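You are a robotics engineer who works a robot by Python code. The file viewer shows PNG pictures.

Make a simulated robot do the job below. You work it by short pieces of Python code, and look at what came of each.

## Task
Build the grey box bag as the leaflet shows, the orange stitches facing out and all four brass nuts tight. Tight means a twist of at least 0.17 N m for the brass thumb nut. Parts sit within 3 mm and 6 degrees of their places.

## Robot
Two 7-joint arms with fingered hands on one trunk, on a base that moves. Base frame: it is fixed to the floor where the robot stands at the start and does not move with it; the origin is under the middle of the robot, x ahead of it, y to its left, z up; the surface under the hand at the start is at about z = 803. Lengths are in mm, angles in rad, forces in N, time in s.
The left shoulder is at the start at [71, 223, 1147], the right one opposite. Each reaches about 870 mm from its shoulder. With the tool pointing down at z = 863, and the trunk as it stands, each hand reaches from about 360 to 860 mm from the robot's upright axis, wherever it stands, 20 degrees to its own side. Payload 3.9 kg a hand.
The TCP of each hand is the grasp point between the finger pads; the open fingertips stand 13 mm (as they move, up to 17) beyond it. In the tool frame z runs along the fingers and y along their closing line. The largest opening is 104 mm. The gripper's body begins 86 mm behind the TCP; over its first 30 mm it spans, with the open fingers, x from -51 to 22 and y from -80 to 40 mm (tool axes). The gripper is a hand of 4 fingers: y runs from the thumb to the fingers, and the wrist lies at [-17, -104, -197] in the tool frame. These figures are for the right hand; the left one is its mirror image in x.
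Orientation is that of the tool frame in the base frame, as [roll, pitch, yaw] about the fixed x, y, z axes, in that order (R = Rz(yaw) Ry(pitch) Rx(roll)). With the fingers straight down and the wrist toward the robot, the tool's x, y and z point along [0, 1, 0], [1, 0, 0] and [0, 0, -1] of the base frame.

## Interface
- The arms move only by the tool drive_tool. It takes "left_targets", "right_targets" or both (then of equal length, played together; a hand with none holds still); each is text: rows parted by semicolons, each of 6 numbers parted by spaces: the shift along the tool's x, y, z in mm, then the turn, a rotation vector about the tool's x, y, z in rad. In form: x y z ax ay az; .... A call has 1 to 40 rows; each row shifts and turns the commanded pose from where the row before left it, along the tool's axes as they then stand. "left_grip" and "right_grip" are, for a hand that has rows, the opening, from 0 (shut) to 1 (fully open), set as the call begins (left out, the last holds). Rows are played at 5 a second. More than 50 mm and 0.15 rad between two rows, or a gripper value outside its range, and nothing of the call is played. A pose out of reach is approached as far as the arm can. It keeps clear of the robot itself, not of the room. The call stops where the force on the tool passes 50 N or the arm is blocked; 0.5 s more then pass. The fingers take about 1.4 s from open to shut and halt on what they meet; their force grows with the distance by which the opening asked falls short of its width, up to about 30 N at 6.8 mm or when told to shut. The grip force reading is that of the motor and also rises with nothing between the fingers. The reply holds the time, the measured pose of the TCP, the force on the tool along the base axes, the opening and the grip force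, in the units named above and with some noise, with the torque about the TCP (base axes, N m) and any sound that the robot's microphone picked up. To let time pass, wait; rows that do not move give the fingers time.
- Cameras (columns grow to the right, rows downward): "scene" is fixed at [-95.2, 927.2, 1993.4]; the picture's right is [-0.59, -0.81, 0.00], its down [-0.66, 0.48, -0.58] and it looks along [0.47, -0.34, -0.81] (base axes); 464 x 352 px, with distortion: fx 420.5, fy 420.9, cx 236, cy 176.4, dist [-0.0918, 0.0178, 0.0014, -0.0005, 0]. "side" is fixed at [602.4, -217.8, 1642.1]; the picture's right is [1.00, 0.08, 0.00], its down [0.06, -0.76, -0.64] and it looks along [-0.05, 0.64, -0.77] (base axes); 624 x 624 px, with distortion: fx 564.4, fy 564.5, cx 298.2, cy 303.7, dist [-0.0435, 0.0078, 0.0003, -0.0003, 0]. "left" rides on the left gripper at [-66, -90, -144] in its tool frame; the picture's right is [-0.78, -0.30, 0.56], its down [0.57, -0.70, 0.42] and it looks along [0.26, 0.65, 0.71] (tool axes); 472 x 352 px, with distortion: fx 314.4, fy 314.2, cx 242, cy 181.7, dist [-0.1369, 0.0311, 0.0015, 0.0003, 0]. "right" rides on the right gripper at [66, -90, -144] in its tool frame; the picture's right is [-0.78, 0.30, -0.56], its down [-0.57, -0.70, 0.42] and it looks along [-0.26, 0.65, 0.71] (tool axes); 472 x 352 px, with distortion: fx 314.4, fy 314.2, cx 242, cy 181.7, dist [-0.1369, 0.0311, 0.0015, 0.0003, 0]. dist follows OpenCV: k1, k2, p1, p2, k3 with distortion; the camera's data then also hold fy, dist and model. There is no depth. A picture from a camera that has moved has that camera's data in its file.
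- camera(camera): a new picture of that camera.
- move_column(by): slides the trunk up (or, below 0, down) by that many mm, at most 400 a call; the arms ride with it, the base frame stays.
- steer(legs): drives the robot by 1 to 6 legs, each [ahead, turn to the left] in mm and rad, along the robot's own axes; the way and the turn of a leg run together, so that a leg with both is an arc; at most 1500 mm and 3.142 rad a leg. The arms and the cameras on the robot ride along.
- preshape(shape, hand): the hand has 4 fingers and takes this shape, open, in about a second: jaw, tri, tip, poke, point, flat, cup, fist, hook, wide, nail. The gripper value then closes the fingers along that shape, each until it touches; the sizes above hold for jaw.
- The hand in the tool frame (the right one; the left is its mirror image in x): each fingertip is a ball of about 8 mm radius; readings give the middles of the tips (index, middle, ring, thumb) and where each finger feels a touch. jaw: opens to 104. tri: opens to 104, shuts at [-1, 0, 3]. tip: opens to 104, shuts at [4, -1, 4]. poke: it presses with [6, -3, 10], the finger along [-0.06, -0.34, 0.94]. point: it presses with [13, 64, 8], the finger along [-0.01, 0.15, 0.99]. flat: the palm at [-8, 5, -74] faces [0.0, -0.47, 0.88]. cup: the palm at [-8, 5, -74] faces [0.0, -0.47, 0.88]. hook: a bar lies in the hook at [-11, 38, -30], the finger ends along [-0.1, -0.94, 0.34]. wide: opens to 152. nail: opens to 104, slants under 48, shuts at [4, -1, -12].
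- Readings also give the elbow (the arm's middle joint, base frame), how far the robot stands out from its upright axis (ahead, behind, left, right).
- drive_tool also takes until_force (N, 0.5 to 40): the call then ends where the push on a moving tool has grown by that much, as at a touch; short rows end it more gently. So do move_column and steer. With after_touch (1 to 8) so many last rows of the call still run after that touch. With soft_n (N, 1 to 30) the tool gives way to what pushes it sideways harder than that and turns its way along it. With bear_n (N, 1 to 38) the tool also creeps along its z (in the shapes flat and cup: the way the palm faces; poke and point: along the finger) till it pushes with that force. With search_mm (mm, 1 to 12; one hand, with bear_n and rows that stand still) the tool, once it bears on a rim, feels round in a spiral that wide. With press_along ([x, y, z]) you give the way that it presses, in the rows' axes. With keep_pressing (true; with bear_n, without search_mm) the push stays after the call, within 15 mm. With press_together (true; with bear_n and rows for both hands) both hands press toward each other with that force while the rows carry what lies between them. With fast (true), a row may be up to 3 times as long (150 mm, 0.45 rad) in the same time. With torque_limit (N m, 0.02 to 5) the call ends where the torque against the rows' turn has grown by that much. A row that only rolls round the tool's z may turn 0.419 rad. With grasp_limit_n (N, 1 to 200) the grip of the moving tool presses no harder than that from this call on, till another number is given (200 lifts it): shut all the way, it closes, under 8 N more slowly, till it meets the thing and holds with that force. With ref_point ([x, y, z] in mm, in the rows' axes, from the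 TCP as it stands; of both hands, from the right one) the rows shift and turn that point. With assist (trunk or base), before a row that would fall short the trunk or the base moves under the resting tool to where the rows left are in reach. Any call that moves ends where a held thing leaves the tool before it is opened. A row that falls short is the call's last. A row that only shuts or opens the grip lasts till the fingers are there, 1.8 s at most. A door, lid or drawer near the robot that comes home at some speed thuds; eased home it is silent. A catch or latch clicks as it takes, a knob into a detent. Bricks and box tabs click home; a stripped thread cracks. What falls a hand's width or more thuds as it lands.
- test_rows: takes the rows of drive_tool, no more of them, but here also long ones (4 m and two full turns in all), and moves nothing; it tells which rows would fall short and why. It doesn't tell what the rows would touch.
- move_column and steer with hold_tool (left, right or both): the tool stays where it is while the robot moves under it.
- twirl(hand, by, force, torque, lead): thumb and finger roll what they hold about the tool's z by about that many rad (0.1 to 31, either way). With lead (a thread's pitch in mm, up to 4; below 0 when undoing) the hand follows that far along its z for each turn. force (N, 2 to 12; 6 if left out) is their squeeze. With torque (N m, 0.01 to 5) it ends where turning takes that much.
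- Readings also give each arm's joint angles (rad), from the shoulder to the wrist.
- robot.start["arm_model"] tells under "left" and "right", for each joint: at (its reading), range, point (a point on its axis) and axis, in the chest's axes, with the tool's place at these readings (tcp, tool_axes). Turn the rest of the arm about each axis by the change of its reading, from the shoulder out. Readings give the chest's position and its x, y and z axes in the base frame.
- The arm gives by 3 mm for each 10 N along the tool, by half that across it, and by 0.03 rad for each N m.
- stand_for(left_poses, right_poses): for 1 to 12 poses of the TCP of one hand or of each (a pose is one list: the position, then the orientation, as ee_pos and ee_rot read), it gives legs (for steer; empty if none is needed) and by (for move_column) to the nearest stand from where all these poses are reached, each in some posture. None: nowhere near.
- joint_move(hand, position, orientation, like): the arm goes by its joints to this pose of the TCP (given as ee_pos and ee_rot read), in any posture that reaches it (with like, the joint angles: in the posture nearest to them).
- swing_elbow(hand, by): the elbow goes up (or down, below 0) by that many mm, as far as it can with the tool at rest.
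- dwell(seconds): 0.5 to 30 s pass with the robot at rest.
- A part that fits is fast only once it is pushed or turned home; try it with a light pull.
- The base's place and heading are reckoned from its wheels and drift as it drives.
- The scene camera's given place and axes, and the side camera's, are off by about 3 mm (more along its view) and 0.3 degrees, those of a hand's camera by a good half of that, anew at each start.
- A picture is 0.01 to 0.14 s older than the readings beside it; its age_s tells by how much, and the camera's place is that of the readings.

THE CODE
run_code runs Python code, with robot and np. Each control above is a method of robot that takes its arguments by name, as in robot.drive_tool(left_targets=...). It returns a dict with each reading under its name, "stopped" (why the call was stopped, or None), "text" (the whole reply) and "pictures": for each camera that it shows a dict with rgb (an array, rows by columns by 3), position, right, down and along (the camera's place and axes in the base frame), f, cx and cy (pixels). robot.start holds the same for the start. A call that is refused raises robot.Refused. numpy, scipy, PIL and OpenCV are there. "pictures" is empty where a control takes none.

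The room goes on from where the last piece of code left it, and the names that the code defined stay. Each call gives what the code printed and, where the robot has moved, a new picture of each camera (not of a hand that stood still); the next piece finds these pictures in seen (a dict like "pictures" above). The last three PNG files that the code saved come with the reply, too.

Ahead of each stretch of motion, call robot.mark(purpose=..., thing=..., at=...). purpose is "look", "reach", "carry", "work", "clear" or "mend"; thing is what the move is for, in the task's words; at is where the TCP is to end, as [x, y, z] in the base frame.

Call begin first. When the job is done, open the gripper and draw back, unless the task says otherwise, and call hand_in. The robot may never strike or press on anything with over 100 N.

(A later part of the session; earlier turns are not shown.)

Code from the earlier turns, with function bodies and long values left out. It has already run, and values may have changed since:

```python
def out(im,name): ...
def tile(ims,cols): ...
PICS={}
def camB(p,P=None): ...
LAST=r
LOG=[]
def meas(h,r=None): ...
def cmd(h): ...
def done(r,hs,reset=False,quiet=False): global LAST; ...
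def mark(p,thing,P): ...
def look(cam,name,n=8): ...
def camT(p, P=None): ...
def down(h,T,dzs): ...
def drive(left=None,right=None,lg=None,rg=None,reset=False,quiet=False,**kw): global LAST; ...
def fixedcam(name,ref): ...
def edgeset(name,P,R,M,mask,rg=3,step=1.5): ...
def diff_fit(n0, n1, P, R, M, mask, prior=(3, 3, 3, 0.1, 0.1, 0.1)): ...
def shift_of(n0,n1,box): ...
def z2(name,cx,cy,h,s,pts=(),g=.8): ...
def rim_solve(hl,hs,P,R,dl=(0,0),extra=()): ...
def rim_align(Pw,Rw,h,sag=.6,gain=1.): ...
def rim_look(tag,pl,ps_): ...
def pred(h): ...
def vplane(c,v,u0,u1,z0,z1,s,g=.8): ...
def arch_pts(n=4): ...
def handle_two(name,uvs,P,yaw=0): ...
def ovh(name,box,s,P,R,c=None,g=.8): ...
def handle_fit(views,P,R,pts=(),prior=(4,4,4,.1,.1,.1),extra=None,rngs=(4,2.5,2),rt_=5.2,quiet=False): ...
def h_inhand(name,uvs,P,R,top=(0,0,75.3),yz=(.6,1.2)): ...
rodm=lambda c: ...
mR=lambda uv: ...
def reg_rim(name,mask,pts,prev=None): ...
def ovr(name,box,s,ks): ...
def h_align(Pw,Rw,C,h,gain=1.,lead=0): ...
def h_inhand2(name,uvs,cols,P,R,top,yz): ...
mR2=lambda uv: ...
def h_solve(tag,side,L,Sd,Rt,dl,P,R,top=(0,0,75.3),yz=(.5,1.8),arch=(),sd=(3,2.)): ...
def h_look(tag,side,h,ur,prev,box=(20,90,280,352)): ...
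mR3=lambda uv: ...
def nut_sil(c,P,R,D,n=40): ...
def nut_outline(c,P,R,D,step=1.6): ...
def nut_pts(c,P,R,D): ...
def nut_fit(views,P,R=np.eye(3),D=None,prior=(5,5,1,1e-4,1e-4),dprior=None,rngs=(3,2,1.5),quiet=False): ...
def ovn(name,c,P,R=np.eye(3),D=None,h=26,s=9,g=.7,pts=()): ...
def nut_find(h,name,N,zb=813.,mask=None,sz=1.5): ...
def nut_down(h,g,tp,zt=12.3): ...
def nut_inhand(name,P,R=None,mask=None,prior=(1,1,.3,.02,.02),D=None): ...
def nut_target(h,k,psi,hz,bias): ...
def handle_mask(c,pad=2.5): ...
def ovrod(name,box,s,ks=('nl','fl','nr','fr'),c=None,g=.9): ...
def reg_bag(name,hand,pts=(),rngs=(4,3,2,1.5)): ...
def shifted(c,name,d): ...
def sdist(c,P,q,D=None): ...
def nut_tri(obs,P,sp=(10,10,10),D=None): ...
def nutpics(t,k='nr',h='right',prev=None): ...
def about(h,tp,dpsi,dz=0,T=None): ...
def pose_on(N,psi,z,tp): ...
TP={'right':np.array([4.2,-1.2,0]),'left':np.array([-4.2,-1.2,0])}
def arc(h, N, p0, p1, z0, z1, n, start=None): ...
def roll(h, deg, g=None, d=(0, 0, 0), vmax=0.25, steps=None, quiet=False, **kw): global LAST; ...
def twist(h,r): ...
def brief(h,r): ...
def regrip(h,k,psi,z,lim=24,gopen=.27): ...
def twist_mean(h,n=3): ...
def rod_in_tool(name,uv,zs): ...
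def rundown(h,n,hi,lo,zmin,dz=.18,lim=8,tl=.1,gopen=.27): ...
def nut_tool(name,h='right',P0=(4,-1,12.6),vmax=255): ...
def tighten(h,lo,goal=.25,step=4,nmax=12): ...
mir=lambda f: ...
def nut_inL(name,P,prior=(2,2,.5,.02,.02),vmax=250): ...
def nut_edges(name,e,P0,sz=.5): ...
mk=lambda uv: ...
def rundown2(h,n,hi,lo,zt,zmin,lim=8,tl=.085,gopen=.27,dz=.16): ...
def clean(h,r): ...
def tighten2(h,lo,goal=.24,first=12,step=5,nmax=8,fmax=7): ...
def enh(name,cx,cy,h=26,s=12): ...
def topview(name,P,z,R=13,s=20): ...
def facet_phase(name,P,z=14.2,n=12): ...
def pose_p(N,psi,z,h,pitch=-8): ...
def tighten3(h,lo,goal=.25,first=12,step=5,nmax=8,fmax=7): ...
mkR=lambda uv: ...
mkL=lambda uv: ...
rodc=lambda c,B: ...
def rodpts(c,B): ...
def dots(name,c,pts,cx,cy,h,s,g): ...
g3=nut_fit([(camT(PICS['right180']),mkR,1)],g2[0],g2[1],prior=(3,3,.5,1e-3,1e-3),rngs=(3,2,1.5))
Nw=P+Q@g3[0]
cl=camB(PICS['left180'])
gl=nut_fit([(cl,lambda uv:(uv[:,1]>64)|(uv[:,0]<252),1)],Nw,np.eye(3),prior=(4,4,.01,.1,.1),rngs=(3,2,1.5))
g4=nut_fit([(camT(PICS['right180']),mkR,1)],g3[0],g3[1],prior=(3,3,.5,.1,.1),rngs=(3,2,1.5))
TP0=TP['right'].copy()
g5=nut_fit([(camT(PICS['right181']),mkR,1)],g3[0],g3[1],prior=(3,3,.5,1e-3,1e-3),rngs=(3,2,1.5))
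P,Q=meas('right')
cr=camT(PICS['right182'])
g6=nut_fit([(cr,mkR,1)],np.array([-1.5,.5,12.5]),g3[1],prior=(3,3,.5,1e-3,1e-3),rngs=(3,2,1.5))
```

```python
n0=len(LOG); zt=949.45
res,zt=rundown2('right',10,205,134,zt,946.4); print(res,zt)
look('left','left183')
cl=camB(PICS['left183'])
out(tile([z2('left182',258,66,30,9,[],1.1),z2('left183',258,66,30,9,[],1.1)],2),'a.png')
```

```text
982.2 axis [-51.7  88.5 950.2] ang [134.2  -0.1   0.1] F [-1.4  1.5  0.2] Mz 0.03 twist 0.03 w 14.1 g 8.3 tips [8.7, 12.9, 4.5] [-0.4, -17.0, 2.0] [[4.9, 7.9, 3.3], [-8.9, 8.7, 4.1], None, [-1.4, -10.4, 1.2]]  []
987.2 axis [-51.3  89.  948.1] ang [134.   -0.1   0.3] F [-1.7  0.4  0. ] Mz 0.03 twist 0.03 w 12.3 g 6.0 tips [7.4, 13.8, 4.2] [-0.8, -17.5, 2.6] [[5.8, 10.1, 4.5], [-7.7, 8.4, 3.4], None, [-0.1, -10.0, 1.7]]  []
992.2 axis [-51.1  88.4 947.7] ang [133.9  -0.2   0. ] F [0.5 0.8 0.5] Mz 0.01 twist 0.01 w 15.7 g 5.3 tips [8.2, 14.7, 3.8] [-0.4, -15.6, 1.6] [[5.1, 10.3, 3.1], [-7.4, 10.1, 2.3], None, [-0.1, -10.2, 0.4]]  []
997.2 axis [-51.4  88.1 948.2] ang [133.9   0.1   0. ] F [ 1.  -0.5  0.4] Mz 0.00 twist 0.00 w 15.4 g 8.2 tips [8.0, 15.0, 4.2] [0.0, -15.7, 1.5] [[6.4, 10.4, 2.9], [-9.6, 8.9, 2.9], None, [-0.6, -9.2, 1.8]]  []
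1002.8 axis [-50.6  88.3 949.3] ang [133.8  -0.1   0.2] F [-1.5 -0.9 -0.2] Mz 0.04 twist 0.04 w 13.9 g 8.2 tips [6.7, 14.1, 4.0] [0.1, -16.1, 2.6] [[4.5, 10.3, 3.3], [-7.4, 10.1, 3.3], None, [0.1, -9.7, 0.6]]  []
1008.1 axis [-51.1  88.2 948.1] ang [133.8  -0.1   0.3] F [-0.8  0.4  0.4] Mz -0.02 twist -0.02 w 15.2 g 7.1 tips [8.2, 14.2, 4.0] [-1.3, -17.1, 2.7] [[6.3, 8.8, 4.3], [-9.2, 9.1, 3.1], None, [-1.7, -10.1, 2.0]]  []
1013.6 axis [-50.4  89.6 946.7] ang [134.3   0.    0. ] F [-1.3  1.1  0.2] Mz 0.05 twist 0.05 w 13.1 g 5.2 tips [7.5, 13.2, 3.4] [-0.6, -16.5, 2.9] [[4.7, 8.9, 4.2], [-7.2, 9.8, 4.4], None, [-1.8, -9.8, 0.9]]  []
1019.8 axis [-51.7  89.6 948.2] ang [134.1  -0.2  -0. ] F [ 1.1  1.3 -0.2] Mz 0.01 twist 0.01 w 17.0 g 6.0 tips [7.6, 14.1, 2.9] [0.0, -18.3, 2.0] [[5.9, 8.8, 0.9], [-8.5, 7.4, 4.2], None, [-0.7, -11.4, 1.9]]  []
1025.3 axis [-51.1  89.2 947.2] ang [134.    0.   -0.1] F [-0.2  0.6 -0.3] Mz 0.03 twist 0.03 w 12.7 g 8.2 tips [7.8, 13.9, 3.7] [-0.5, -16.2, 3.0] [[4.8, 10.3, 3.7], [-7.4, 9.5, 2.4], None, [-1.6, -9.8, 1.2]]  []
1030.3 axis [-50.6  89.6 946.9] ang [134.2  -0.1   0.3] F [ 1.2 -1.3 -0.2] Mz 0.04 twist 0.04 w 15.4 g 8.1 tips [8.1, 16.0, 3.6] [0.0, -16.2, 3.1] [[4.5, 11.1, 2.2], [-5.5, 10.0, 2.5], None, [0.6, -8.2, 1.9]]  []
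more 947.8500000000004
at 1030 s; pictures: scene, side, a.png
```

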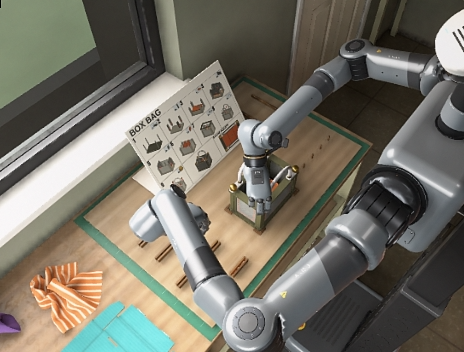

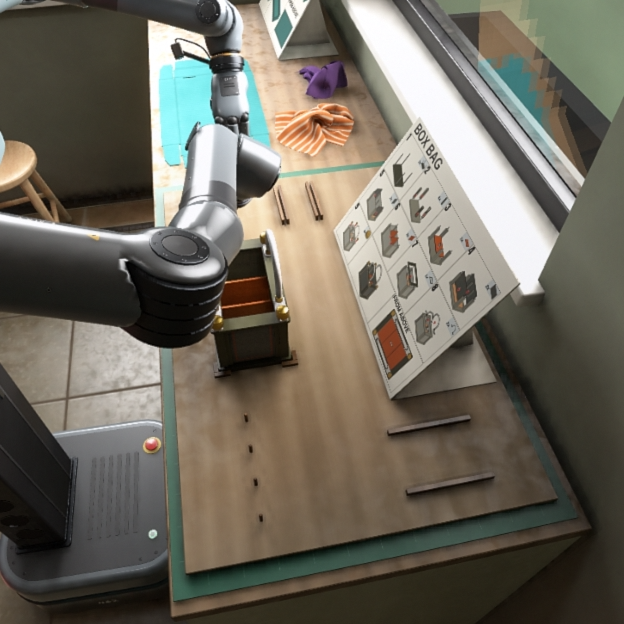

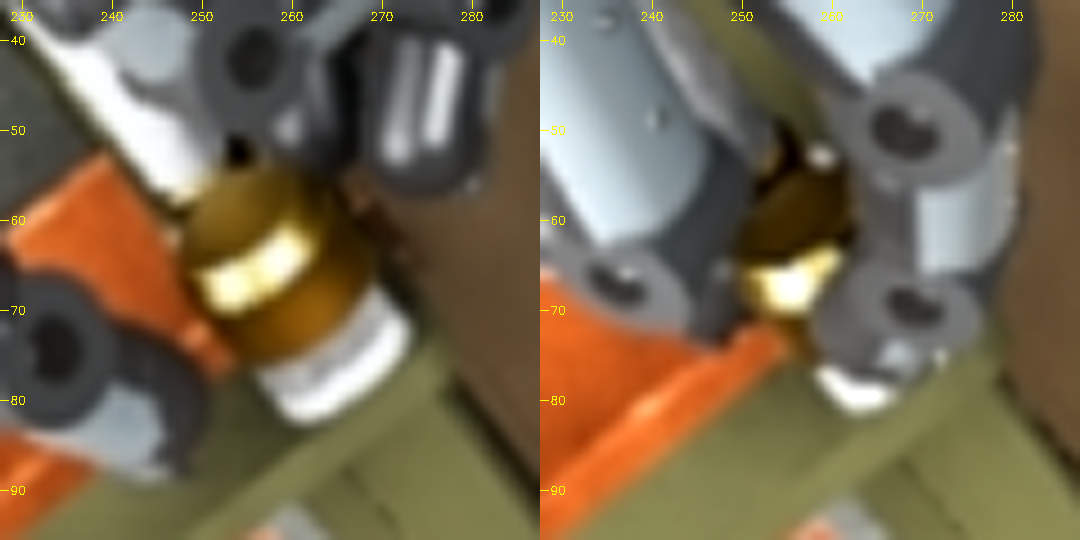

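```python
res,zt=rundown2('right',10,205,134,zt,946.4); print(res,zt)
print(LAST['right_elbow'] if 'right_elbow' in LAST else [k for k in LAST])
look('left','left184')
out(tile([z2('left183',258,66,30,9,[],1.1),z2('left184',258,66,30,9,[],1.1)],2),'a.png')
```

```text
1035.6 axis [-51.4  88.1 946.6] ang [134.    0.1   0.1] F [ 0.3 -2.5  0.5] Mz 0.02 twist 0.02 w 13.7 g 8.1 tips [8.5, 16.0, 4.2] [-0.2, -14.7, 2.6] [[5.1, 10.8, 4.5], [-7.1, 9.5, 1.7], None, [0.1, -9.4, 1.0]]  []
1040.8 axis [-52.4  89.7 947.1] ang [133.8   0.    0. ] F [ 1.2 -0.1  0.7] Mz -0.01 twist -0.01 w 15.0 g 8.1 tips [7.5, 14.2, 4.9] [-1.8, -16.6, 2.1] [[5.1, 9.1, 3.2], [-7.5, 9.9, 4.1], None, [-1.1, -10.0, 1.0]]  []
1046.2 axis [-49.9  88.4 947.5] ang [133.8   0.1   0.3] F [-0.8 -0.7 -0.7] Mz 0.01 twist 0.01 w 14.6 g 8.1 tips [7.3, 13.5, 4.2] [0.2, -16.4, 3.0] [[3.9, 10.1, 4.0], [-7.7, 10.4, 2.1], None, [0.5, -9.8, 2.5]]  []
1051.5 axis [-51.5  89.5 946.4] ang [134.1   0.1  -0. ] F [-1.8  2.3  0.4] Mz 0.03 twist 0.03 w 13.1 g 8.4 tips [7.4, 12.1, 3.9] [-0.1, -18.4, 2.9] [[5.5, 6.0, 2.7], [-9.4, 8.0, 4.1], None, [-0.7, -12.4, 1.0]]  []
1057.0 axis [-51.8  89.2 947.2] ang [134.2  -0.2   0.3] F [-0.6  0.3 -1.3] Mz -0.01 twist -0.01 w 13.6 g 7.6 tips [8.2, 13.8, 4.0] [-0.3, -16.1, 2.7] [[3.8, 10.1, 3.1], [-8.2, 8.4, 2.3], None, [0.4, -9.4, 1.4]]  []
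1062.4 axis [-52.4  90.4 947.2] ang [134.1  -0.3   0.3] F [-0.7  0.3 -0.4] Mz 0.01 twist 0.01 w 13.2 g 7.5 tips [7.8, 10.7, 4.1] [-0.4, -18.3, 3.1] [[4.0, 7.2, 1.3], [-8.8, 8.3, 3.5], None, [-1.1, -11.9, 1.0]]  []
1067.5 axis [-52.   89.3 946.2] ang [134.1  -0.4   0.1] F [-0.5  3.3 -0.3] Mz 0.07 twist 0.07 w 13.0 g 8.0 tips [8.3, 12.5, 3.8] [-1.7, -17.6, 3.3] [[5.0, 8.1, 4.5], [-7.2, 10.2, 10.9], None, [-0.2, -11.1, 2.1]]  []
1072.8 axis [-50.3  90.  946.1] ang [134.3  -0.1  -0.1] F [-1.6  2.6  0.4] Mz 0.07 twist 0.07 w 11.8 g 5.9 tips [8.6, 11.7, 4.5] [-0.9, -18.2, 2.8] [[3.9, 7.7, 3.7], [-7.9, 8.8, 10.4], None, [-1.9, -12.3, 0.9]]  []
1078.1 axis [-49.8  90.1 946.3] ang [134.1  -0.3   0.1] F [ 0.6 -0.3 -0.4] Mz 0.03 twist 0.03 w 14.7 g 7.8 tips [8.2, 15.9, 4.1] [-0.1, -16.7, 3.3] [[6.4, 9.7, 2.6], [-7.0, 9.0, 7.7], None, [1.7, -10.2, 2.6]]  []
1083.5 axis [-51.3  89.3 946.3] ang [134.1  -0.2   0.3] F [ 0.4 -1.4  0.8] Mz 0.03 twist 0.03 w 14.5 g 5.5 tips [8.3, 14.6, 3.7] [-0.6, -16.2, 2.3] [[4.4, 10.1, 4.1], [-6.3, 10.4, 8.1], None, [-0.4, -10.8, -0.5]]  []
more 946.4
[447.3, 119.0, 1259.5]
at 1084 s; pictures: scene, side, a.png
```

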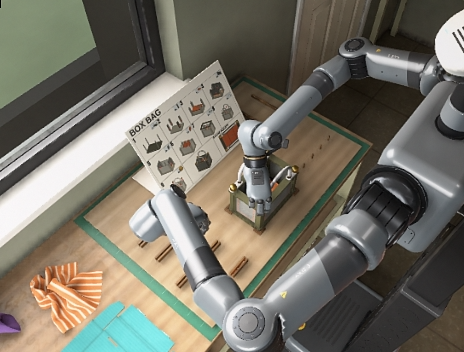

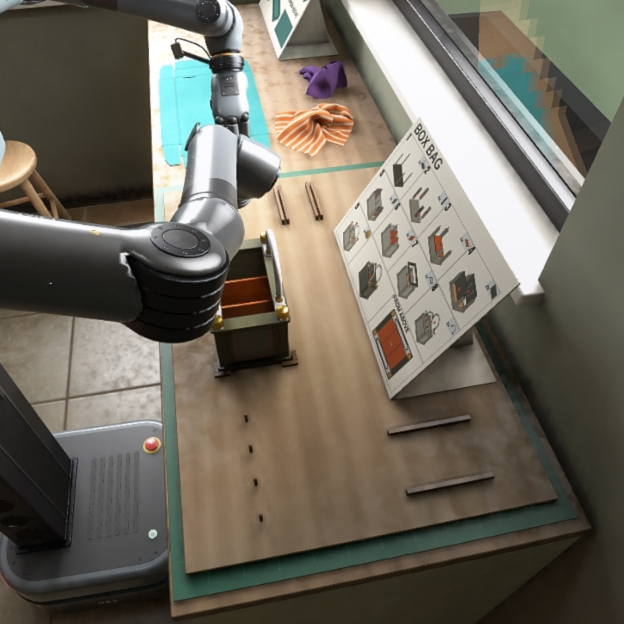

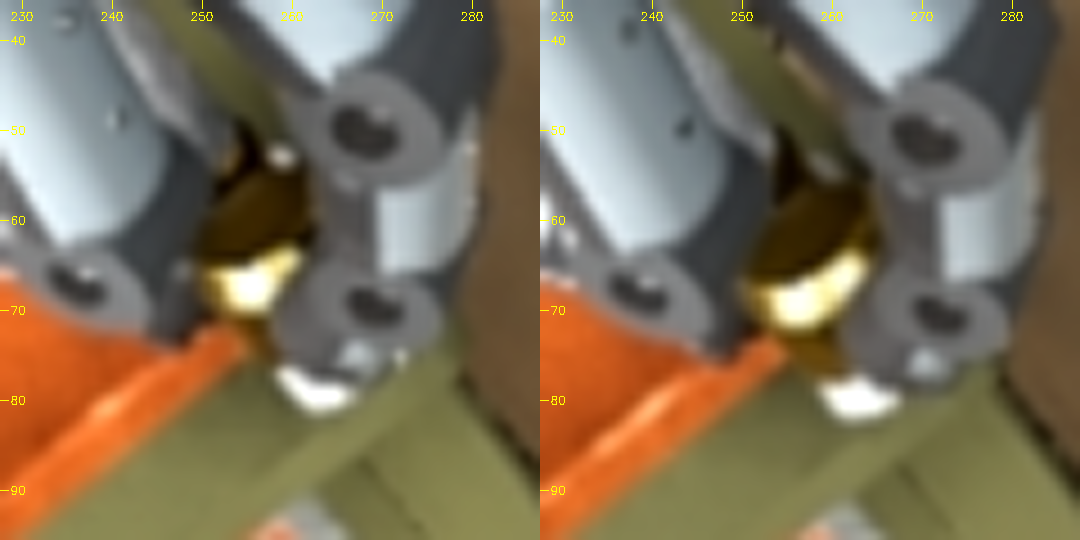

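```python
res,zt=rundown2('right',7,202,142,zt,946.4); print(res,zt)
look('left','left185');look('right','right185')
out(tile([z2('left184',258,66,30,9,[],1.1),z2('left185',258,66,30,9,[],1.1)],2),'a.png')
```

```text
1088.4 axis [-52.2  89.9 944.9] ang [142.    0.1   0.2] F [0.6 0.2 0.3] Mz 0.02 twist 0.02 w 15.2 g 7.9 tips [7.9, 14.4, 3.2] [-1.0, -16.0, 2.7] [[4.7, 10.4, 1.7], [-7.0, 11.5, 6.9], None, [-0.7, -9.9, 2.0]]  []
1093.4 axis [-52.8  89.5 944.9] ang [142.    0.    0.3] F [ 2.3 -1.6 -0.2] Mz 0.08 twist 0.08 w 15.3 g 7.9 tips [7.7, 13.8, 3.5] [-1.4, -16.1, 2.0] [[4.0, 9.5, 1.7], [-7.0, 9.0, 6.5], None, [-1.6, -10.2, 0.8]]  []
torque 946.4
at 1093 s; pictures: scene, right, side, a.png
```

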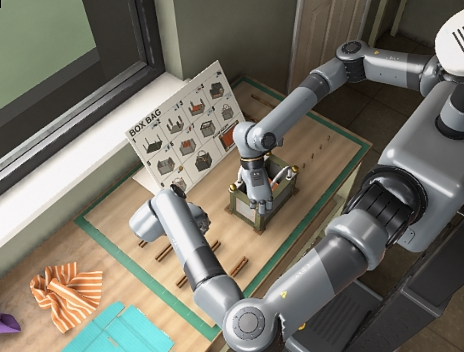

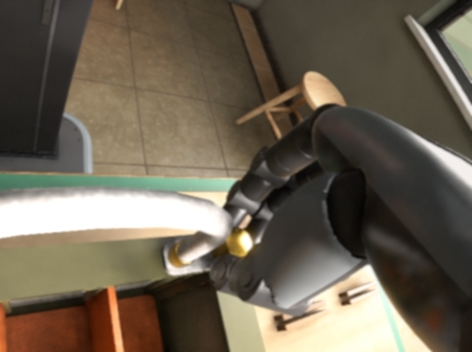

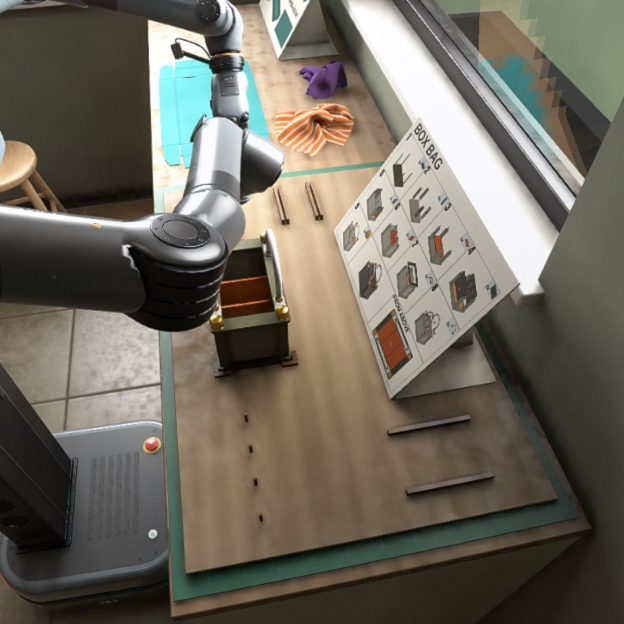

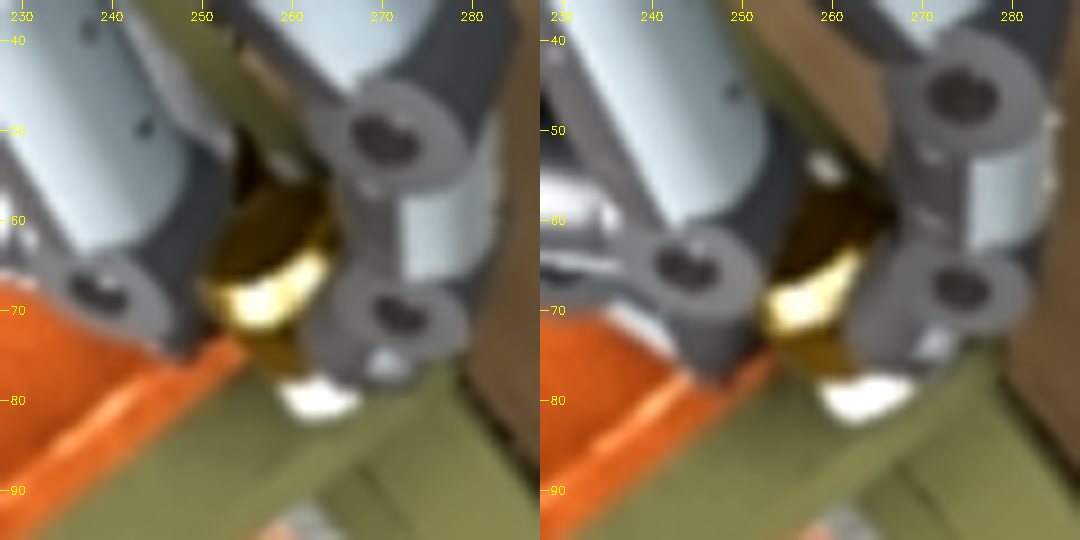

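```python
for j,q in enumerate(LOG):
    if 690<q['time']<735: print(j,end=' ');brief('right',q)
print(cmd('right')[0],meas('right')[0])
```

```text
, [2.0, -4.9, 4.0]]  []
269 696.5 axis [ 53.  -83.3 945.2] ang [-20.2   0.2  -0.1] F [1.2 6.2 0.6] Mz 0.06 twist 0.05 w 9.5 g 28.0 tips [7.2, 8.9, 3.3] [0.4, -7.8, 1.7] [[3.5, 8.9, 11.1], None, None, [2.0, -6.6, 4.9]]  []
270 697.1 axis [ 52.8 -82.  944.1] ang [-27.1   0.   -0.3] F [2.8 7.2 0.3] Mz 0.05 twist 0.04 w 8.9 g 28.2 tips [7.2, 8.9, 3.3] [-1.7, -8.3, 0.4] [[3.5, 9.3, 11.3], None, None, [0.3, -6.6, 6.5]]  []
271 697.7 axis [ 52.4 -81.4 945. ] ang [-33.9  -0.1  -0.3] F [2.9 6.7 0.4] Mz 0.10 twist 0.09 w 8.4 g 28.4 tips [6.8, 7.9, 2.1] [-3.3, -8.2, 1.1] [[3.3, 9.1, 10.9], None, None, [-0.2, -8.0, 6.7]]  []
272 698.4 axis [ 52.8 -78.8 946.2] ang [-41.    0.3  -0.5] F [3.8 5.9 0. ] Mz 0.13 twist 0.12 w 8.0 g 27.9 tips [6.8, 7.9, 2.1] [-4.9, -7.8, 0.1] [[3.6, 7.9, 10.8], None, None, [-3.0, -8.1, 7.5]]  []
273 699.1 axis [ 53.2 -78.  945.4] ang [-47.8   0.3  -0.4] F [ 3.9  5.4 -0.4] Mz 0.17 twist 0.17 w 7.4 g 27.7 tips [7.1, 7.2, 1.7] [-6.9, -7.5, -0.3] [[2.6, 6.7, 10.1], None, None, [-5.0, -9.4, 8.3]]  []
274 702.6 axis [ 55.9 -89.8 968.9] ang [ 4.7 -0.1  0.1] F [-0.7 -0.   0.5] Mz 0.02 twist 0.02 w 28.4 g 0.0 tips [9.2, 20.7, 4.0] [-0.1, -22.5, 3.5] None  []
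275 703.5 axis [ 56.  -90.  968.6] ang [ 4.6 -0.1  0.1] F [-0.6 -0.  -0.6] Mz 0.02 twist 0.02 w 89.8 g 0.1 tips [12.1, 58.8, 2.6] [-0.3, -59.1, 1.0] None  []
276 705.1 axis [ 54.2 -88.7 959. ] ang [14.9 -0.1 -0.2] F [0.4 0.4 0.3] Mz -0.02 twist -0.02 w 30.9 g 0.2 tips [8.5, 21.7, 4.1] [0.1, -22.0, 1.7] None  []
277 706.6 axis [ 53.3 -87.6 946.2] ang [14.9 -0.1 -0.2] F [ 0.4  0.8 -0.4] Mz 0.04 twist 0.04 w 30.9 g 0.2 tips [8.2, 23.0, 4.2] [-0.5, -23.8, 3.0] None  []
278 708.6 axis [ 54.  -88.1 944.6] ang [14.9 -0.1 -0.3] F [-1.2 -0.2 -0.1] Mz -0.06 twist -0.06 w 12.9 g 18.1 tips [8.1, 14.8, 4.1] [-0.4, -14.8, 3.1] [[5.7, 9.8, 3.9], [-7.4, 10.0, 2.6], None, [-0.3, -8.3, 0.2]]  []
279 709.3 axis [ 53.8 -87.9 944.4] ang [10.2 -0.2 -0.4] F [-0.9  1.7  0.1] Mz 0.03 twist 0.03 w 13.3 g 20.8 tips [7.8, 13.1, 3.1] [0.4, -13.7, 2.9] [[5.1, 9.2, 1.9], [-8.6, 10.9, 2.9], None, [-1.3, -9.2, 1.0]]  []
280 710.0 axis [ 54.  -88.  945.2] ang [ 4.9 -0.1 -0.3] F [-2.2  1.  -2.3] Mz 0.07 twist 0.07 w 12.6 g 22.2 tips [8.1, 13.4, 3.7] [-1.3, -14.0, 1.9] [[4.6, 9.7, 2.8], [-6.6, 11.0, 2.8], None, [-1.0, -9.5, 0.8]]  []
281 711.4 axis [ 52.8 -87.7 945.2] ang [ 0.2 -0.1 -0.5] F [-0.1  0.2 -0.1] Mz 0.10 twist 0.10 w 13.3 g 21.6 tips [8.5, 11.9, 3.1] [-1.8, -14.6, 1.6] [[4.4, 10.2, 2.2], [-8.2, 11.0, 2.9], None, [-2.1, -7.8, 0.7]]  []
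282 712.1 axis [ 52.3 -87.6 945.2] ang [-4.6  0.  -0. ] F [-0.9 -0.3 -0.8] Mz 0.16 twist 0.16 w 13.4 g 22.5 tips [8.5, 11.9, 3.1] [0.6, -13.7, 2.1] [[5.4, 9.9, 2.2], [-7.5, 10.9, 3.5], None, [-0.8, -8.9, 0.4]]  []
283 712.7 axis [ 53.3 -87.3 944.8] ang [-9.8 -0.1 -0.1] F [ 0.   1.6 -2.1] Mz 0.13 twist 0.13 w 13.4 g 22.1 tips [8.5, 11.9, 3.1] [0.6, -13.7, 2.1] [[4.5, 9.3, 2.4], [-7.6, 11.3, 3.3], None, [-1.2, -8.3, 1.2]]  []
284 713.4 axis [ 53.5 -86.1 943.7] ang [-14.7  -0.1  -0.2] F [ 1.2  0.4 -0.8] Mz 0.17 twist 0.17 w 13.4 g 22.1 tips [8.5, 11.9, 3.1] [0.6, -13.7, 2.1] [[4.5, 10.2, 1.6], [-8.6, 10.9, 2.2], None, [-1.3, -7.7, 0.4]]  []
285 714.1 axis [ 53.6 -85.9 943.6] ang [-19.7   0.1  -0.1] F [-0.4  2.2 -1.5] Mz 0.20 twist 0.20 w 13.4 g 21.6 tips [8.5, 11.9, 3.1] [0.6, -13.7, 2.1] [[5.7, 9.8, 1.3], [-7.7, 10.9, 2.8], None, [-0.9, -8.4, 0.9]]  []
286 715.3 axis [ 53.6 -86.1 943.9] ang [-24.7  -0.1  -0.1] F [-0.2  2.2 -2.1] Mz 0.17 twist 0.17 w 13.2 g 21.3 tips [8.5, 11.9, 3.1] [1.3, -13.7, 2.4] [[5.3, 9.7, 2.2], [-8.3, 11.1, 3.6], None, [0.8, -7.0, 2.7]]  []
287 715.9 axis [ 53.6 -86.2 944.2] ang [-29.7  -0.2   0.1] F [ 0.5  2.9 -2.6] Mz 0.19 twist 0.19 w 13.2 g 22.1 tips [8.5, 11.9, 3.1] [1.3, -13.7, 2.4] [[5.0, 9.7, 2.6], [-7.3, 11.3, 4.6], None, [0.9, -8.4, 2.4]]  []
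288 716.6 axis [ 54.1 -85.7 945.2] ang [-34.9  -0.1   0.1] F [ 0.8  4.9 -1.8] Mz 0.21 twist 0.21 w 13.1 g 22.1 tips [8.5, 11.9, 3.1] [0.1, -14.3, 1.5] [[3.5, 10.3, 1.7], [-8.0, 11.1, 5.1], None, [0.0, -8.2, 1.3]]  []
289 717.1 axis [ 53.6 -85.8 944.9] ang [-39.8  -0.2   0.1] F [ 1.   2.4 -1.5] Mz 0.22 twist 0.22 w 13.1 g 22.3 tips [8.5, 11.9, 3.1] [0.1, -14.3, 1.5] [[4.2, 10.1, 2.3], [-8.3, 12.5, 5.5], None, [-0.7, -7.8, 1.5]]  []
290 717.7 axis [ 53.4 -85.1 946.3] ang [-44.8  -0.3  -0.1] F [-1.5  3.3 -2. ] Mz 0.26 twist 0.26 w 12.7 g 22.3 tips [8.3, 12.5, 2.9] [-0.9, -13.6, 1.5] [[4.3, 9.0, 2.0], [-9.2, 12.6, 4.2], None, [-0.9, -9.7, 3.7]]  []
291 718.2 axis [ 53.3 -85.2 946.3] ang [-44.8  -0.2  -0.1] F [ 0.9  4.1 -0.5] Mz 0.23 twist 0.23 w 12.7 g 21.8 tips [8.3, 12.5, 2.9] [-0.9, -13.6, 1.5] [[4.1, 9.1, 2.0], [-8.4, 11.8, 3.6], None, [-0.6, -10.6, 4.4]]  []
292 718.7 axis [ 53.3 -85.2 946.3] ang [-44.8  -0.2  -0. ] F [ 0.9  4.2 -1. ] Mz 0.22 twist 0.22 w 12.7 g 21.8 tips [8.3, 12.5, 2.9] [-0.9, -13.6, 1.5] [[4.3, 8.5, 2.1], [-7.4, 11.8, 3.5], None, [-1.5, -10.1, 4.6]]  []
293 719.5 axis [ 53.7 -85.1 946.8] ang [-52.3  -0.1   0.2] F [ 1.2  3.1 -1.3] Mz 0.42 twist 0.42 w 11.8 g 21.4 tips [7.8, 11.1, 3.0] [-3.0, -15.2, 1.9] [[4.2, 8.9, 2.4], [-8.7, 10.8, 4.5], None, [-2.0, -12.3, 6.9]]  []
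294 720.0 axis [ 53.6 -85.2 946.8] ang [-52.3   0.1   0.2] F [-0.4  3.3 -0.9] Mz 0.44 twist 0.44 w 11.6 g 22.2 tips [7.8, 11.1, 3.0] [-3.0, -15.2, 1.9] [[3.8, 9.3, 2.1], [-9.0, 11.2, 3.1], None, [-2.9, -13.7, 6.5]]  []
295 720.5 axis [ 53.5 -85.4 946.8] ang [-52.3  -0.1  -0.1] F [-0.7  4.3  0.6] Mz 0.50 twist 0.50 w 11.6 g 22.0 tips [7.8, 11.1, 3.0] [-3.0, -15.2, 1.9] [[3.9, 8.8, 2.6], [-9.5, 10.8, 3.7], None, [-1.0, -13.6, 7.7]]  []
296 723.2 axis [ 53.2 -88.3 950.2] ang [16.7  0.   0. ] F [-0.2  0.5 -0.9] Mz 0.01 twist 0.01 w 30.2 g 0.0 tips [9.3, 21.7, 3.2] [-0.2, -23.3, 2.7] None  []
297 724.5 axis [ 54.5 -87.8 944.2] ang [16.7 -0.2  0.1] F [ 0.1 -0.4 -0.4] Mz 0.00 twist 0.00 w 30.2 g 0.1 tips [9.3, 21.7, 3.2] [-0.2, -23.3, 2.7] None  []
298 725.8 axis [ 54.4 -87.8 944.2] ang [16.6 -0.1  0. ] F [-0.  -1.6  0.3] Mz -0.05 twist -0.05 w 14.7 g 20.9 tips [8.0, 15.0, 4.2] [-0.3, -15.1, 3.1] [[8.6, 12.0, 7.8], [-7.0, 9.7, 3.0], None, [-1.4, -9.9, 1.0]]  []
299 726.6 axis [ 54.4 -87.4 944.3] ang [12.   0.  -0.4] F [-1.1  0.2  0.3] Mz 0.07 twist 0.07 w 12.2 g 22.5 tips [8.7, 13.0, 3.0] [-1.0, -12.5, 1.8] [[6.0, 10.8, 5.1], [-8.7, 11.6, 2.7], None, [-1.3, -7.9, 0.5]]  []
300 727.3 axis [ 53.2 -87.9 943.3] ang [ 7.1  0.  -0.3] F [-1.3  2.1  0.2] Mz 0.11 twist 0.11 w 11.7 g 30.2 tips [8.3, 13.0, 3.3] [-2.5, -13.2, 2.0] [[5.3, 10.8, 3.1], [-7.8, 10.5, 3.1], None, [-1.8, -7.7, 1.5]]  []
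301 727.9 axis [ 53.1 -87.6 943.1] ang [ 2.4  0.  -0.3] F [1.1 2.2 0.7] Mz 0.16 twist 0.16 w 11.9 g 29.8 tips [8.3, 13.0, 3.3] [-2.5, -13.2, 2.0] [[4.1, 9.2, 3.0], [-8.2, 10.9, 2.7], None, [-3.7, -8.1, 1.2]]  []
302 728.5 axis [ 52.9 -87.7 943.2] ang [-2.6 -0.1 -0.3] F [0.8 3.1 0.5] Mz 0.26 twist 0.26 w 11.4 g 29.5 tips [8.3, 13.0, 3.3] [-2.5, -13.2, 2.0] [[3.4, 11.2, 2.8], [-7.8, 11.6, 3.0], None, [-1.8, -7.5, 0.6]]  []
303 729.0 axis [ 52.8 -87.9 943.2] ang [-7.6  0.  -0.4] F [1.  0.7 0. ] Mz 0.28 twist 0.28 w 11.3 g 30.5 tips [8.3, 13.0, 3.3] [-2.2, -13.0, 1.7] [[3.1, 10.9, 3.2], [-8.2, 11.3, 3.2], None, [-1.1, -8.0, 0.8]]  []
304 729.5 axis [ 52.8 -88.  943.2] ang [-7.6  0.1 -0.4] F [ 1.   1.2 -0.8] Mz 0.27 twist 0.27 w 11.3 g 30.0 tips [7.9, 13.3, 2.1] [-2.2, -13.0, 1.7] [[4.0, 10.8, 3.5], [-8.3, 10.8, 2.6], None, [-1.9, -8.2, 2.4]]  []
305 730.0 axis [ 52.7 -88.1 943.2] ang [-7.6  0.1 -0.4] F [0.6 0.7 0.5] Mz 0.29 twist 0.29 w 11.3 g 30.4 tips [7.9, 13.3, 2.1] [-2.2, -13.0, 1.7] [[3.4, 11.1, 3.1], [-8.0, 11.7, 3.9], None, [-0.4, -8.0, 2.0]]  []
306 730.5 axis [ 53.5 -86.2 944.7] ang [-7.6  0.1 -0.4] F [ 3.1  3.7 -1.4] Mz 0.09 twist 0.08 w 11.3 g 29.9 tips [8.3, 12.0, 3.8] [8.5, -9.3, 0.5] [[4.0, 9.2, 3.1], [-8.3, 10.0, 2.8], None, [3.8, -6.8, -0.8]]  []
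307 732.1 axis [ 52.3 -87.7 944.2] ang [-8.   0.  -0.3] F [0.4 0.3 0.7] Mz 0.00 twist -0.00 w 34.9 g 0.1 tips [8.7, 24.4, 4.2] [0.6, -25.0, 2.3] None  []
[-50.88  89.68 947.07] [-52.71  87.9  944.9 ]
at 1093 s; pictures: none, as the robot has not moved
```

```python
r=roll('right',-51,g=.27,d=(0,0,2.4),vmax=.3)
look('right','right186');look('left','left186')
cr=camT(PICS['right186'])
g7=nut_fit([(cr,mkR,1)],np.array([-1.2,1,10.5]),g3[1],prior=(3,3,1.5,1e-3,1e-3),rngs=(3,2,1.5))
P,Q=meas('right');print(P+Q@g7[0],cmd('right')[0],P)
out(tile([ovn('right186',cr,g7[0],g7[1],h=40,s=7,g=1),z2('left186',258,66,35,8,[],1.1)],2),'a.png')
```

```text
1095.8 axis [-52.3  90.3 946.2] ang [-166.7    0.     0.3] F [0.2 0.4 0.5] Mz 0.03 twist 0.03 w 26.2 g 0.1 tips [9.3, 22.1, 3.9] [0.0, -23.0, 3.7] None  []
nut [-0.5  -0.59 10.81] tilt [-0. -0.] D [10.45 10.    9.1  14.7 ] med [np.float64(0.24)] sd [0.53 0.94 1.42 0.06 0.06]
[-50.54  90.05 935.39] [-49.69  90.29 944.67] [-51.04  89.41 946.2 ]
at 1096 s; pictures: scene, right, side, a.png
```

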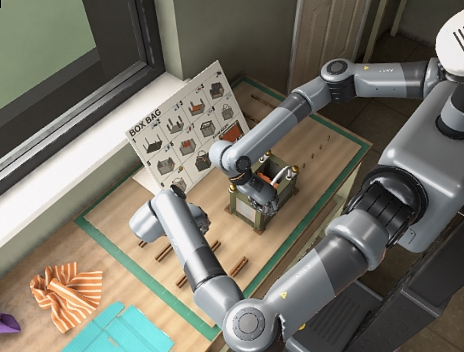

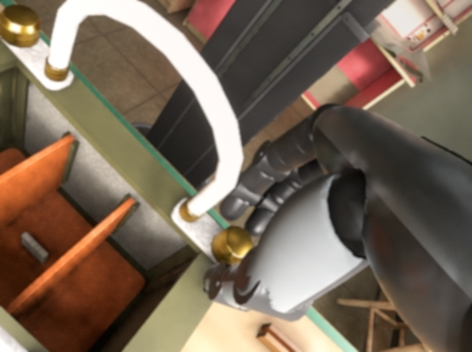

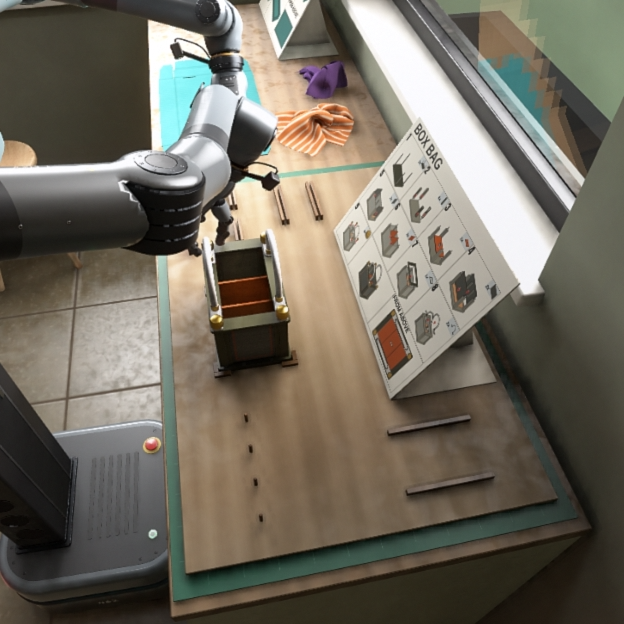

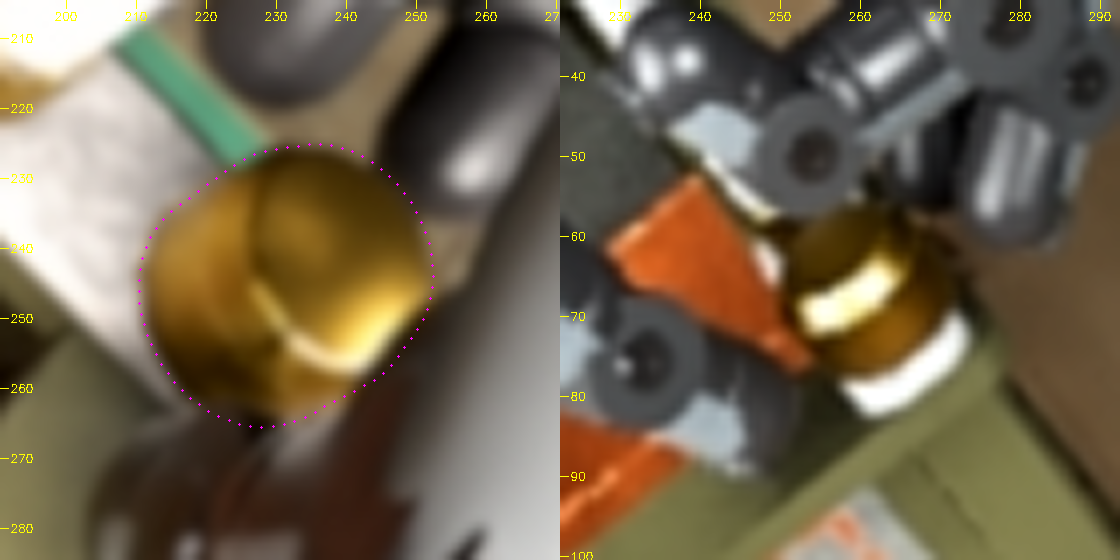

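```python
r=drive(right=down('right',cmd('right'),[1.8]),quiet=True);brief('right',r)
r=robot.drive_tool(right_targets='0 0 0 0 0 0',right_grip=0,grasp_limit_n=30);done(r,['right'],quiet=True);brief('right',r);print(clean('right',r))
```

```text
1096.2 axis [-52.2  89.5 944.2] ang [-167.     0.2    0.4] F [0.  0.4 0.6] Mz -0.01 twist -0.01 w 26.2 g 0.2 tips [9.3, 22.1, 3.9] [0.0, -23.0, 3.7] None  []
1097.4 axis [-50.4  88.6 943.8] ang [-166.9    0.     0.7] F [3.9 0.3 0.6] Mz 0.16 twist 0.16 w 6.4 g 30.3 tips [7.9, 12.0, 4.6] [0.0, -10.1, 2.0] None  []
True
at 1097 s; pictures: scene, right, side
```

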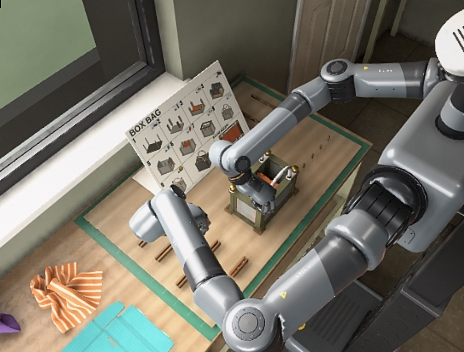

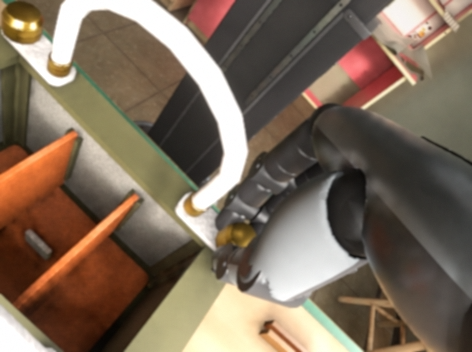

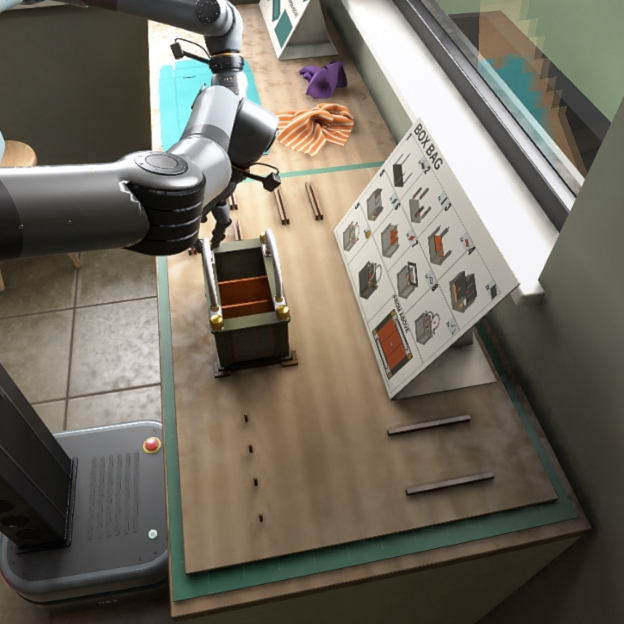

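```python
print(r['text'])
for c in ['right','left','side']: look(c,c+'187')
print(shift_of('side178','side187',(200,295,295,375)))
out(tile([z2('right186',228,245,40,7,[],1),z2('right187',228,245,40,7,[],1),z2('left186',258,66,35,8,[],1.1),z2('left187',258,66,35,8,[],1.1)],2),'a.png')
```

```text
time: 1097.4
left_ee_pos: [379.3, 710.3, 994.4]
left_ee_rot: [-3.141, 0.001, 0.269]
left_contact_force: [0.6, -0.5, -1.0]
left_mean force: [0.33, -0.11, -0.12]
left_moment: [-0.01, 0.01, -0.03]
left_width: 27.5
left_grasp_force: 0.0
left_shape: tri
left_fingertips: [[-8.7, 21.4, 4.2], [11.3, 22.0, 4.2], [30.2, -7.5, -54.4], [-0.2, -24.3, 2.9]]
left_joint angles: [0.147, 1.4, -0.353, 1.868, 1.977, -1.203, -1.318]
left_elbow: [27.8, 786.1, 1282.5]
right_ee_pos: [376.5, 489.8, 943.8]
right_ee_rot: [-3.129, 0.0, -1.071]
right_contact_force: [3.7, 1.3, 0.6]
right_mean force: [0.99, 0.53, 1.89]
right_moment: [0.66, -0.41, 0.16]
right_width: 6.4
right_grasp_force: 30.3
right_shape: tri
right_fingertips: [[7.9, 12.0, 4.6], [-10.4, 10.6, 2.6], [-29.4, -6.9, -55.0], [0.0, -10.1, 2.0]]
right_joint angles: [1.326, 0.019, -1.473, 1.166, 1.911, -1.604, -2.03]
right_elbow: [410.9, 225.2, 1260.3]
right joints allow a turn about the tool's z of: [3.84, -1.396]
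trunk travel left (down, up): [-790.0, 150.0]
robot x, y, heading: [36.6, 264.6, 0.252]
stands out: [531.0, 243.0, 573.0, 295.0]
chest position: [35.7, 268.8, 1338.0]
chest axes: [[0.9688, 0.2478, -0.0003], [-0.2478, 0.9688, -0.0005], [0.0002, 0.0005, 1.0]]
stops so far: 1
(array([-0.46,  0.13], dtype=float32), 0.9584974886847267)
at 1101 s; pictures: a.png
```

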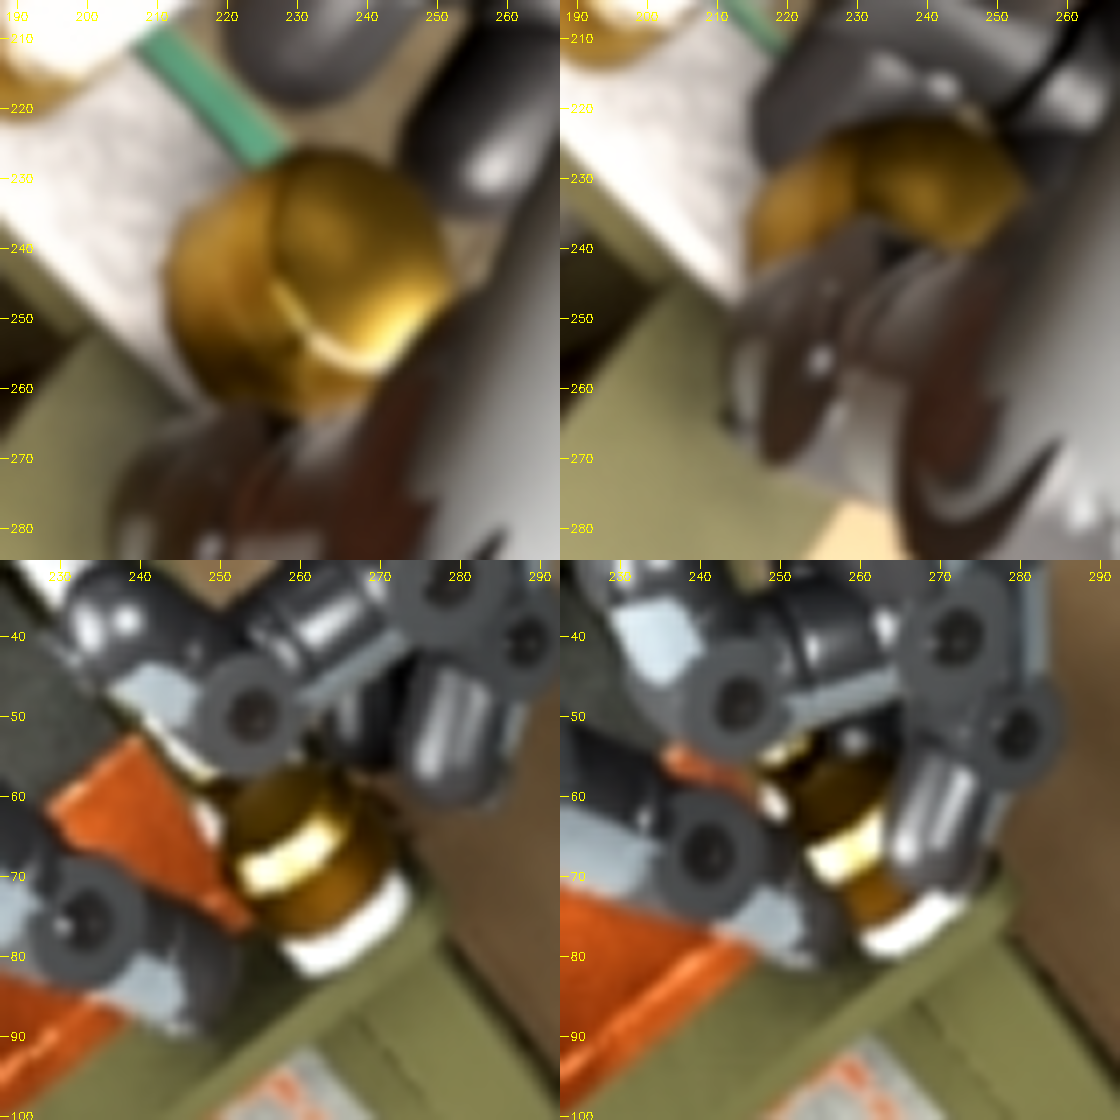

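```python
r=robot.dwell(seconds=.5);done(r,['right'],quiet=True);brief('right',r);print(r['right_mean force'],r['right_moment'],r['right_fingertips'])
```

```text
1101.6 axis [-50.7  88.5 943.7] ang [-166.9    0.3    0.6] F [ 2.6 -0.8 -0.6] Mz 0.00 twist 0.00 w 3.8 g 29.7 tips [7.9, 12.0, 4.6] [2.0, -9.0, 1.9] [[7.3, 10.7, 5.0], [-10.0, 7.3, 2.3], None, [1.5, -7.4, 1.9]]  []
[3.96, 1.85, 2.76] [-0.15, 0.16, 0.0] [[7.9, 12.0, 4.6], [-11.4, 8.6, 2.1], [-29.9, -3.8, -65.0], [2.0, -9.0, 1.9]]
at 1102 s; pictures: scene, side
```

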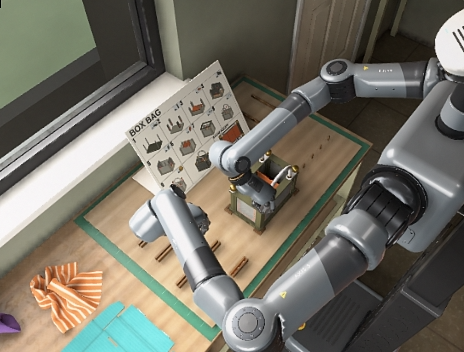

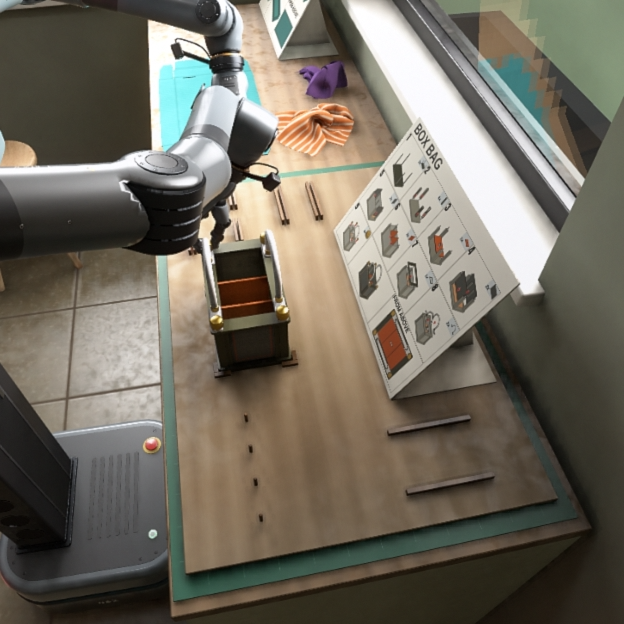

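```python
r=robot.drive_tool(right_targets='0 0 0 0 0 0;0 0 0 0 0 0;0 0 0 0 0 0',right_grip=0,grasp_limit_n=18);done(r,['right'],quiet=True);brief('right',r);print(r['right_mean force'],r['right_moment'],r['right_fingertips'])
```

```text
1106.2 axis [-51.   88.4 943.9] ang [-166.9    0.4    0.7] F [ 1.9 -0.9  1.1] Mz 0.04 twist 0.04 w 4.7 g 18.4 tips [7.9, 12.0, 4.6] [2.0, -9.0, 1.9] [[6.5, 10.7, 4.8], [-9.4, 7.3, 2.5], None, [1.2, -6.6, 1.5]]  []
[3.46, 2.12, 3.46] [-0.09, 0.08, 0.04] [[7.9, 12.0, 4.6], [-11.4, 8.6, 2.1], [-29.9, -3.8, -65.0], [2.0, -9.0, 1.9]]
at 1106 s; pictures: scene, side
```

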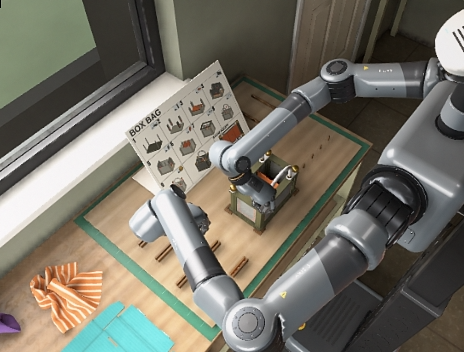

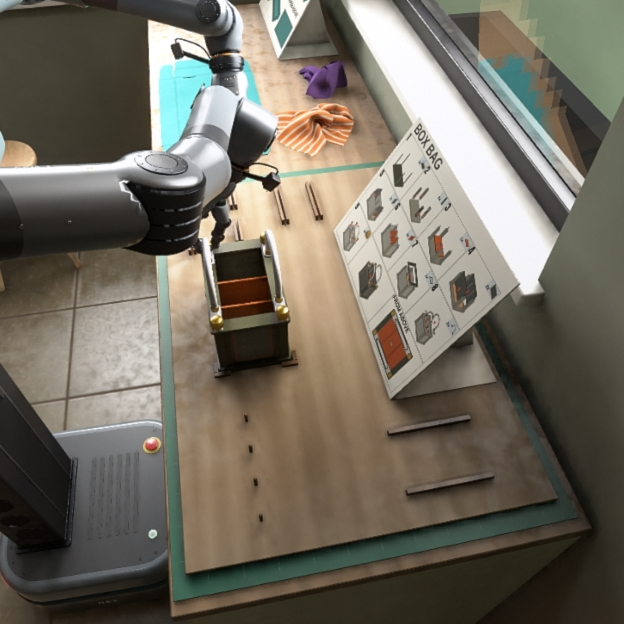

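```python
mark('mend','brass nut',cmd('right')[0])
r=robot.drive_tool(right_targets='0 0 0 0 0 0',right_grip=.27);done(r,['right'],quiet=True);brief('right',r)
for c in ['right','left','side']: look(c,c+'188')
print(shift_of('side178','side188',(200,295,295,375)), shift_of('left186','left188',(215,85,310,165)))
cr=camT(PICS['right188'])
g7=nut_fit([(cr,mkR,1)],np.array([-1.2,1,10.3]),g3[1],prior=(3,3,.5,1e-3,1e-3),rngs=(3,2,1.5))
P,Q=meas('right');print(P+Q@g7[0],cmd('right')[0],P)
out(tile([z2('right186',228,245,40,7,[],1),ovn('right188',cr,g7[0],g7[1],h=40,s=7,g=1),z2('left186',258,66,35,8,[],1.1),z2('left188',258,66,35,8,[],1.1)],2),'a.png')
```

```text
1108.3 axis [-50.5  88.9 944. ] ang [-166.6    0.4    1. ] F [-0.3  0.3  0.6] Mz 0.01 twist 0.01 w 29.5 g 0.0 tips [8.9, 21.7, 3.9] [0.1, -23.6, 2.9] None  []
(array([-0.44,  0.06], dtype=float32), 0.955375832347116) (array([ 0.27, -0.79], dtype=float32), 0.8798487993515385)
nut [-0.25  4.04 10.26] tilt [-0. -0.] D [10.45 10.    9.1  14.7 ] med [np.float64(0.16)] sd [0.26 0.45 0.5  0.06 0.06]
[-53.06  87.26 933.67] [-49.69  90.29 942.87] [-49.26  87.98 944.  ]
at 1108 s; pictures: scene, right, side, a.png
```

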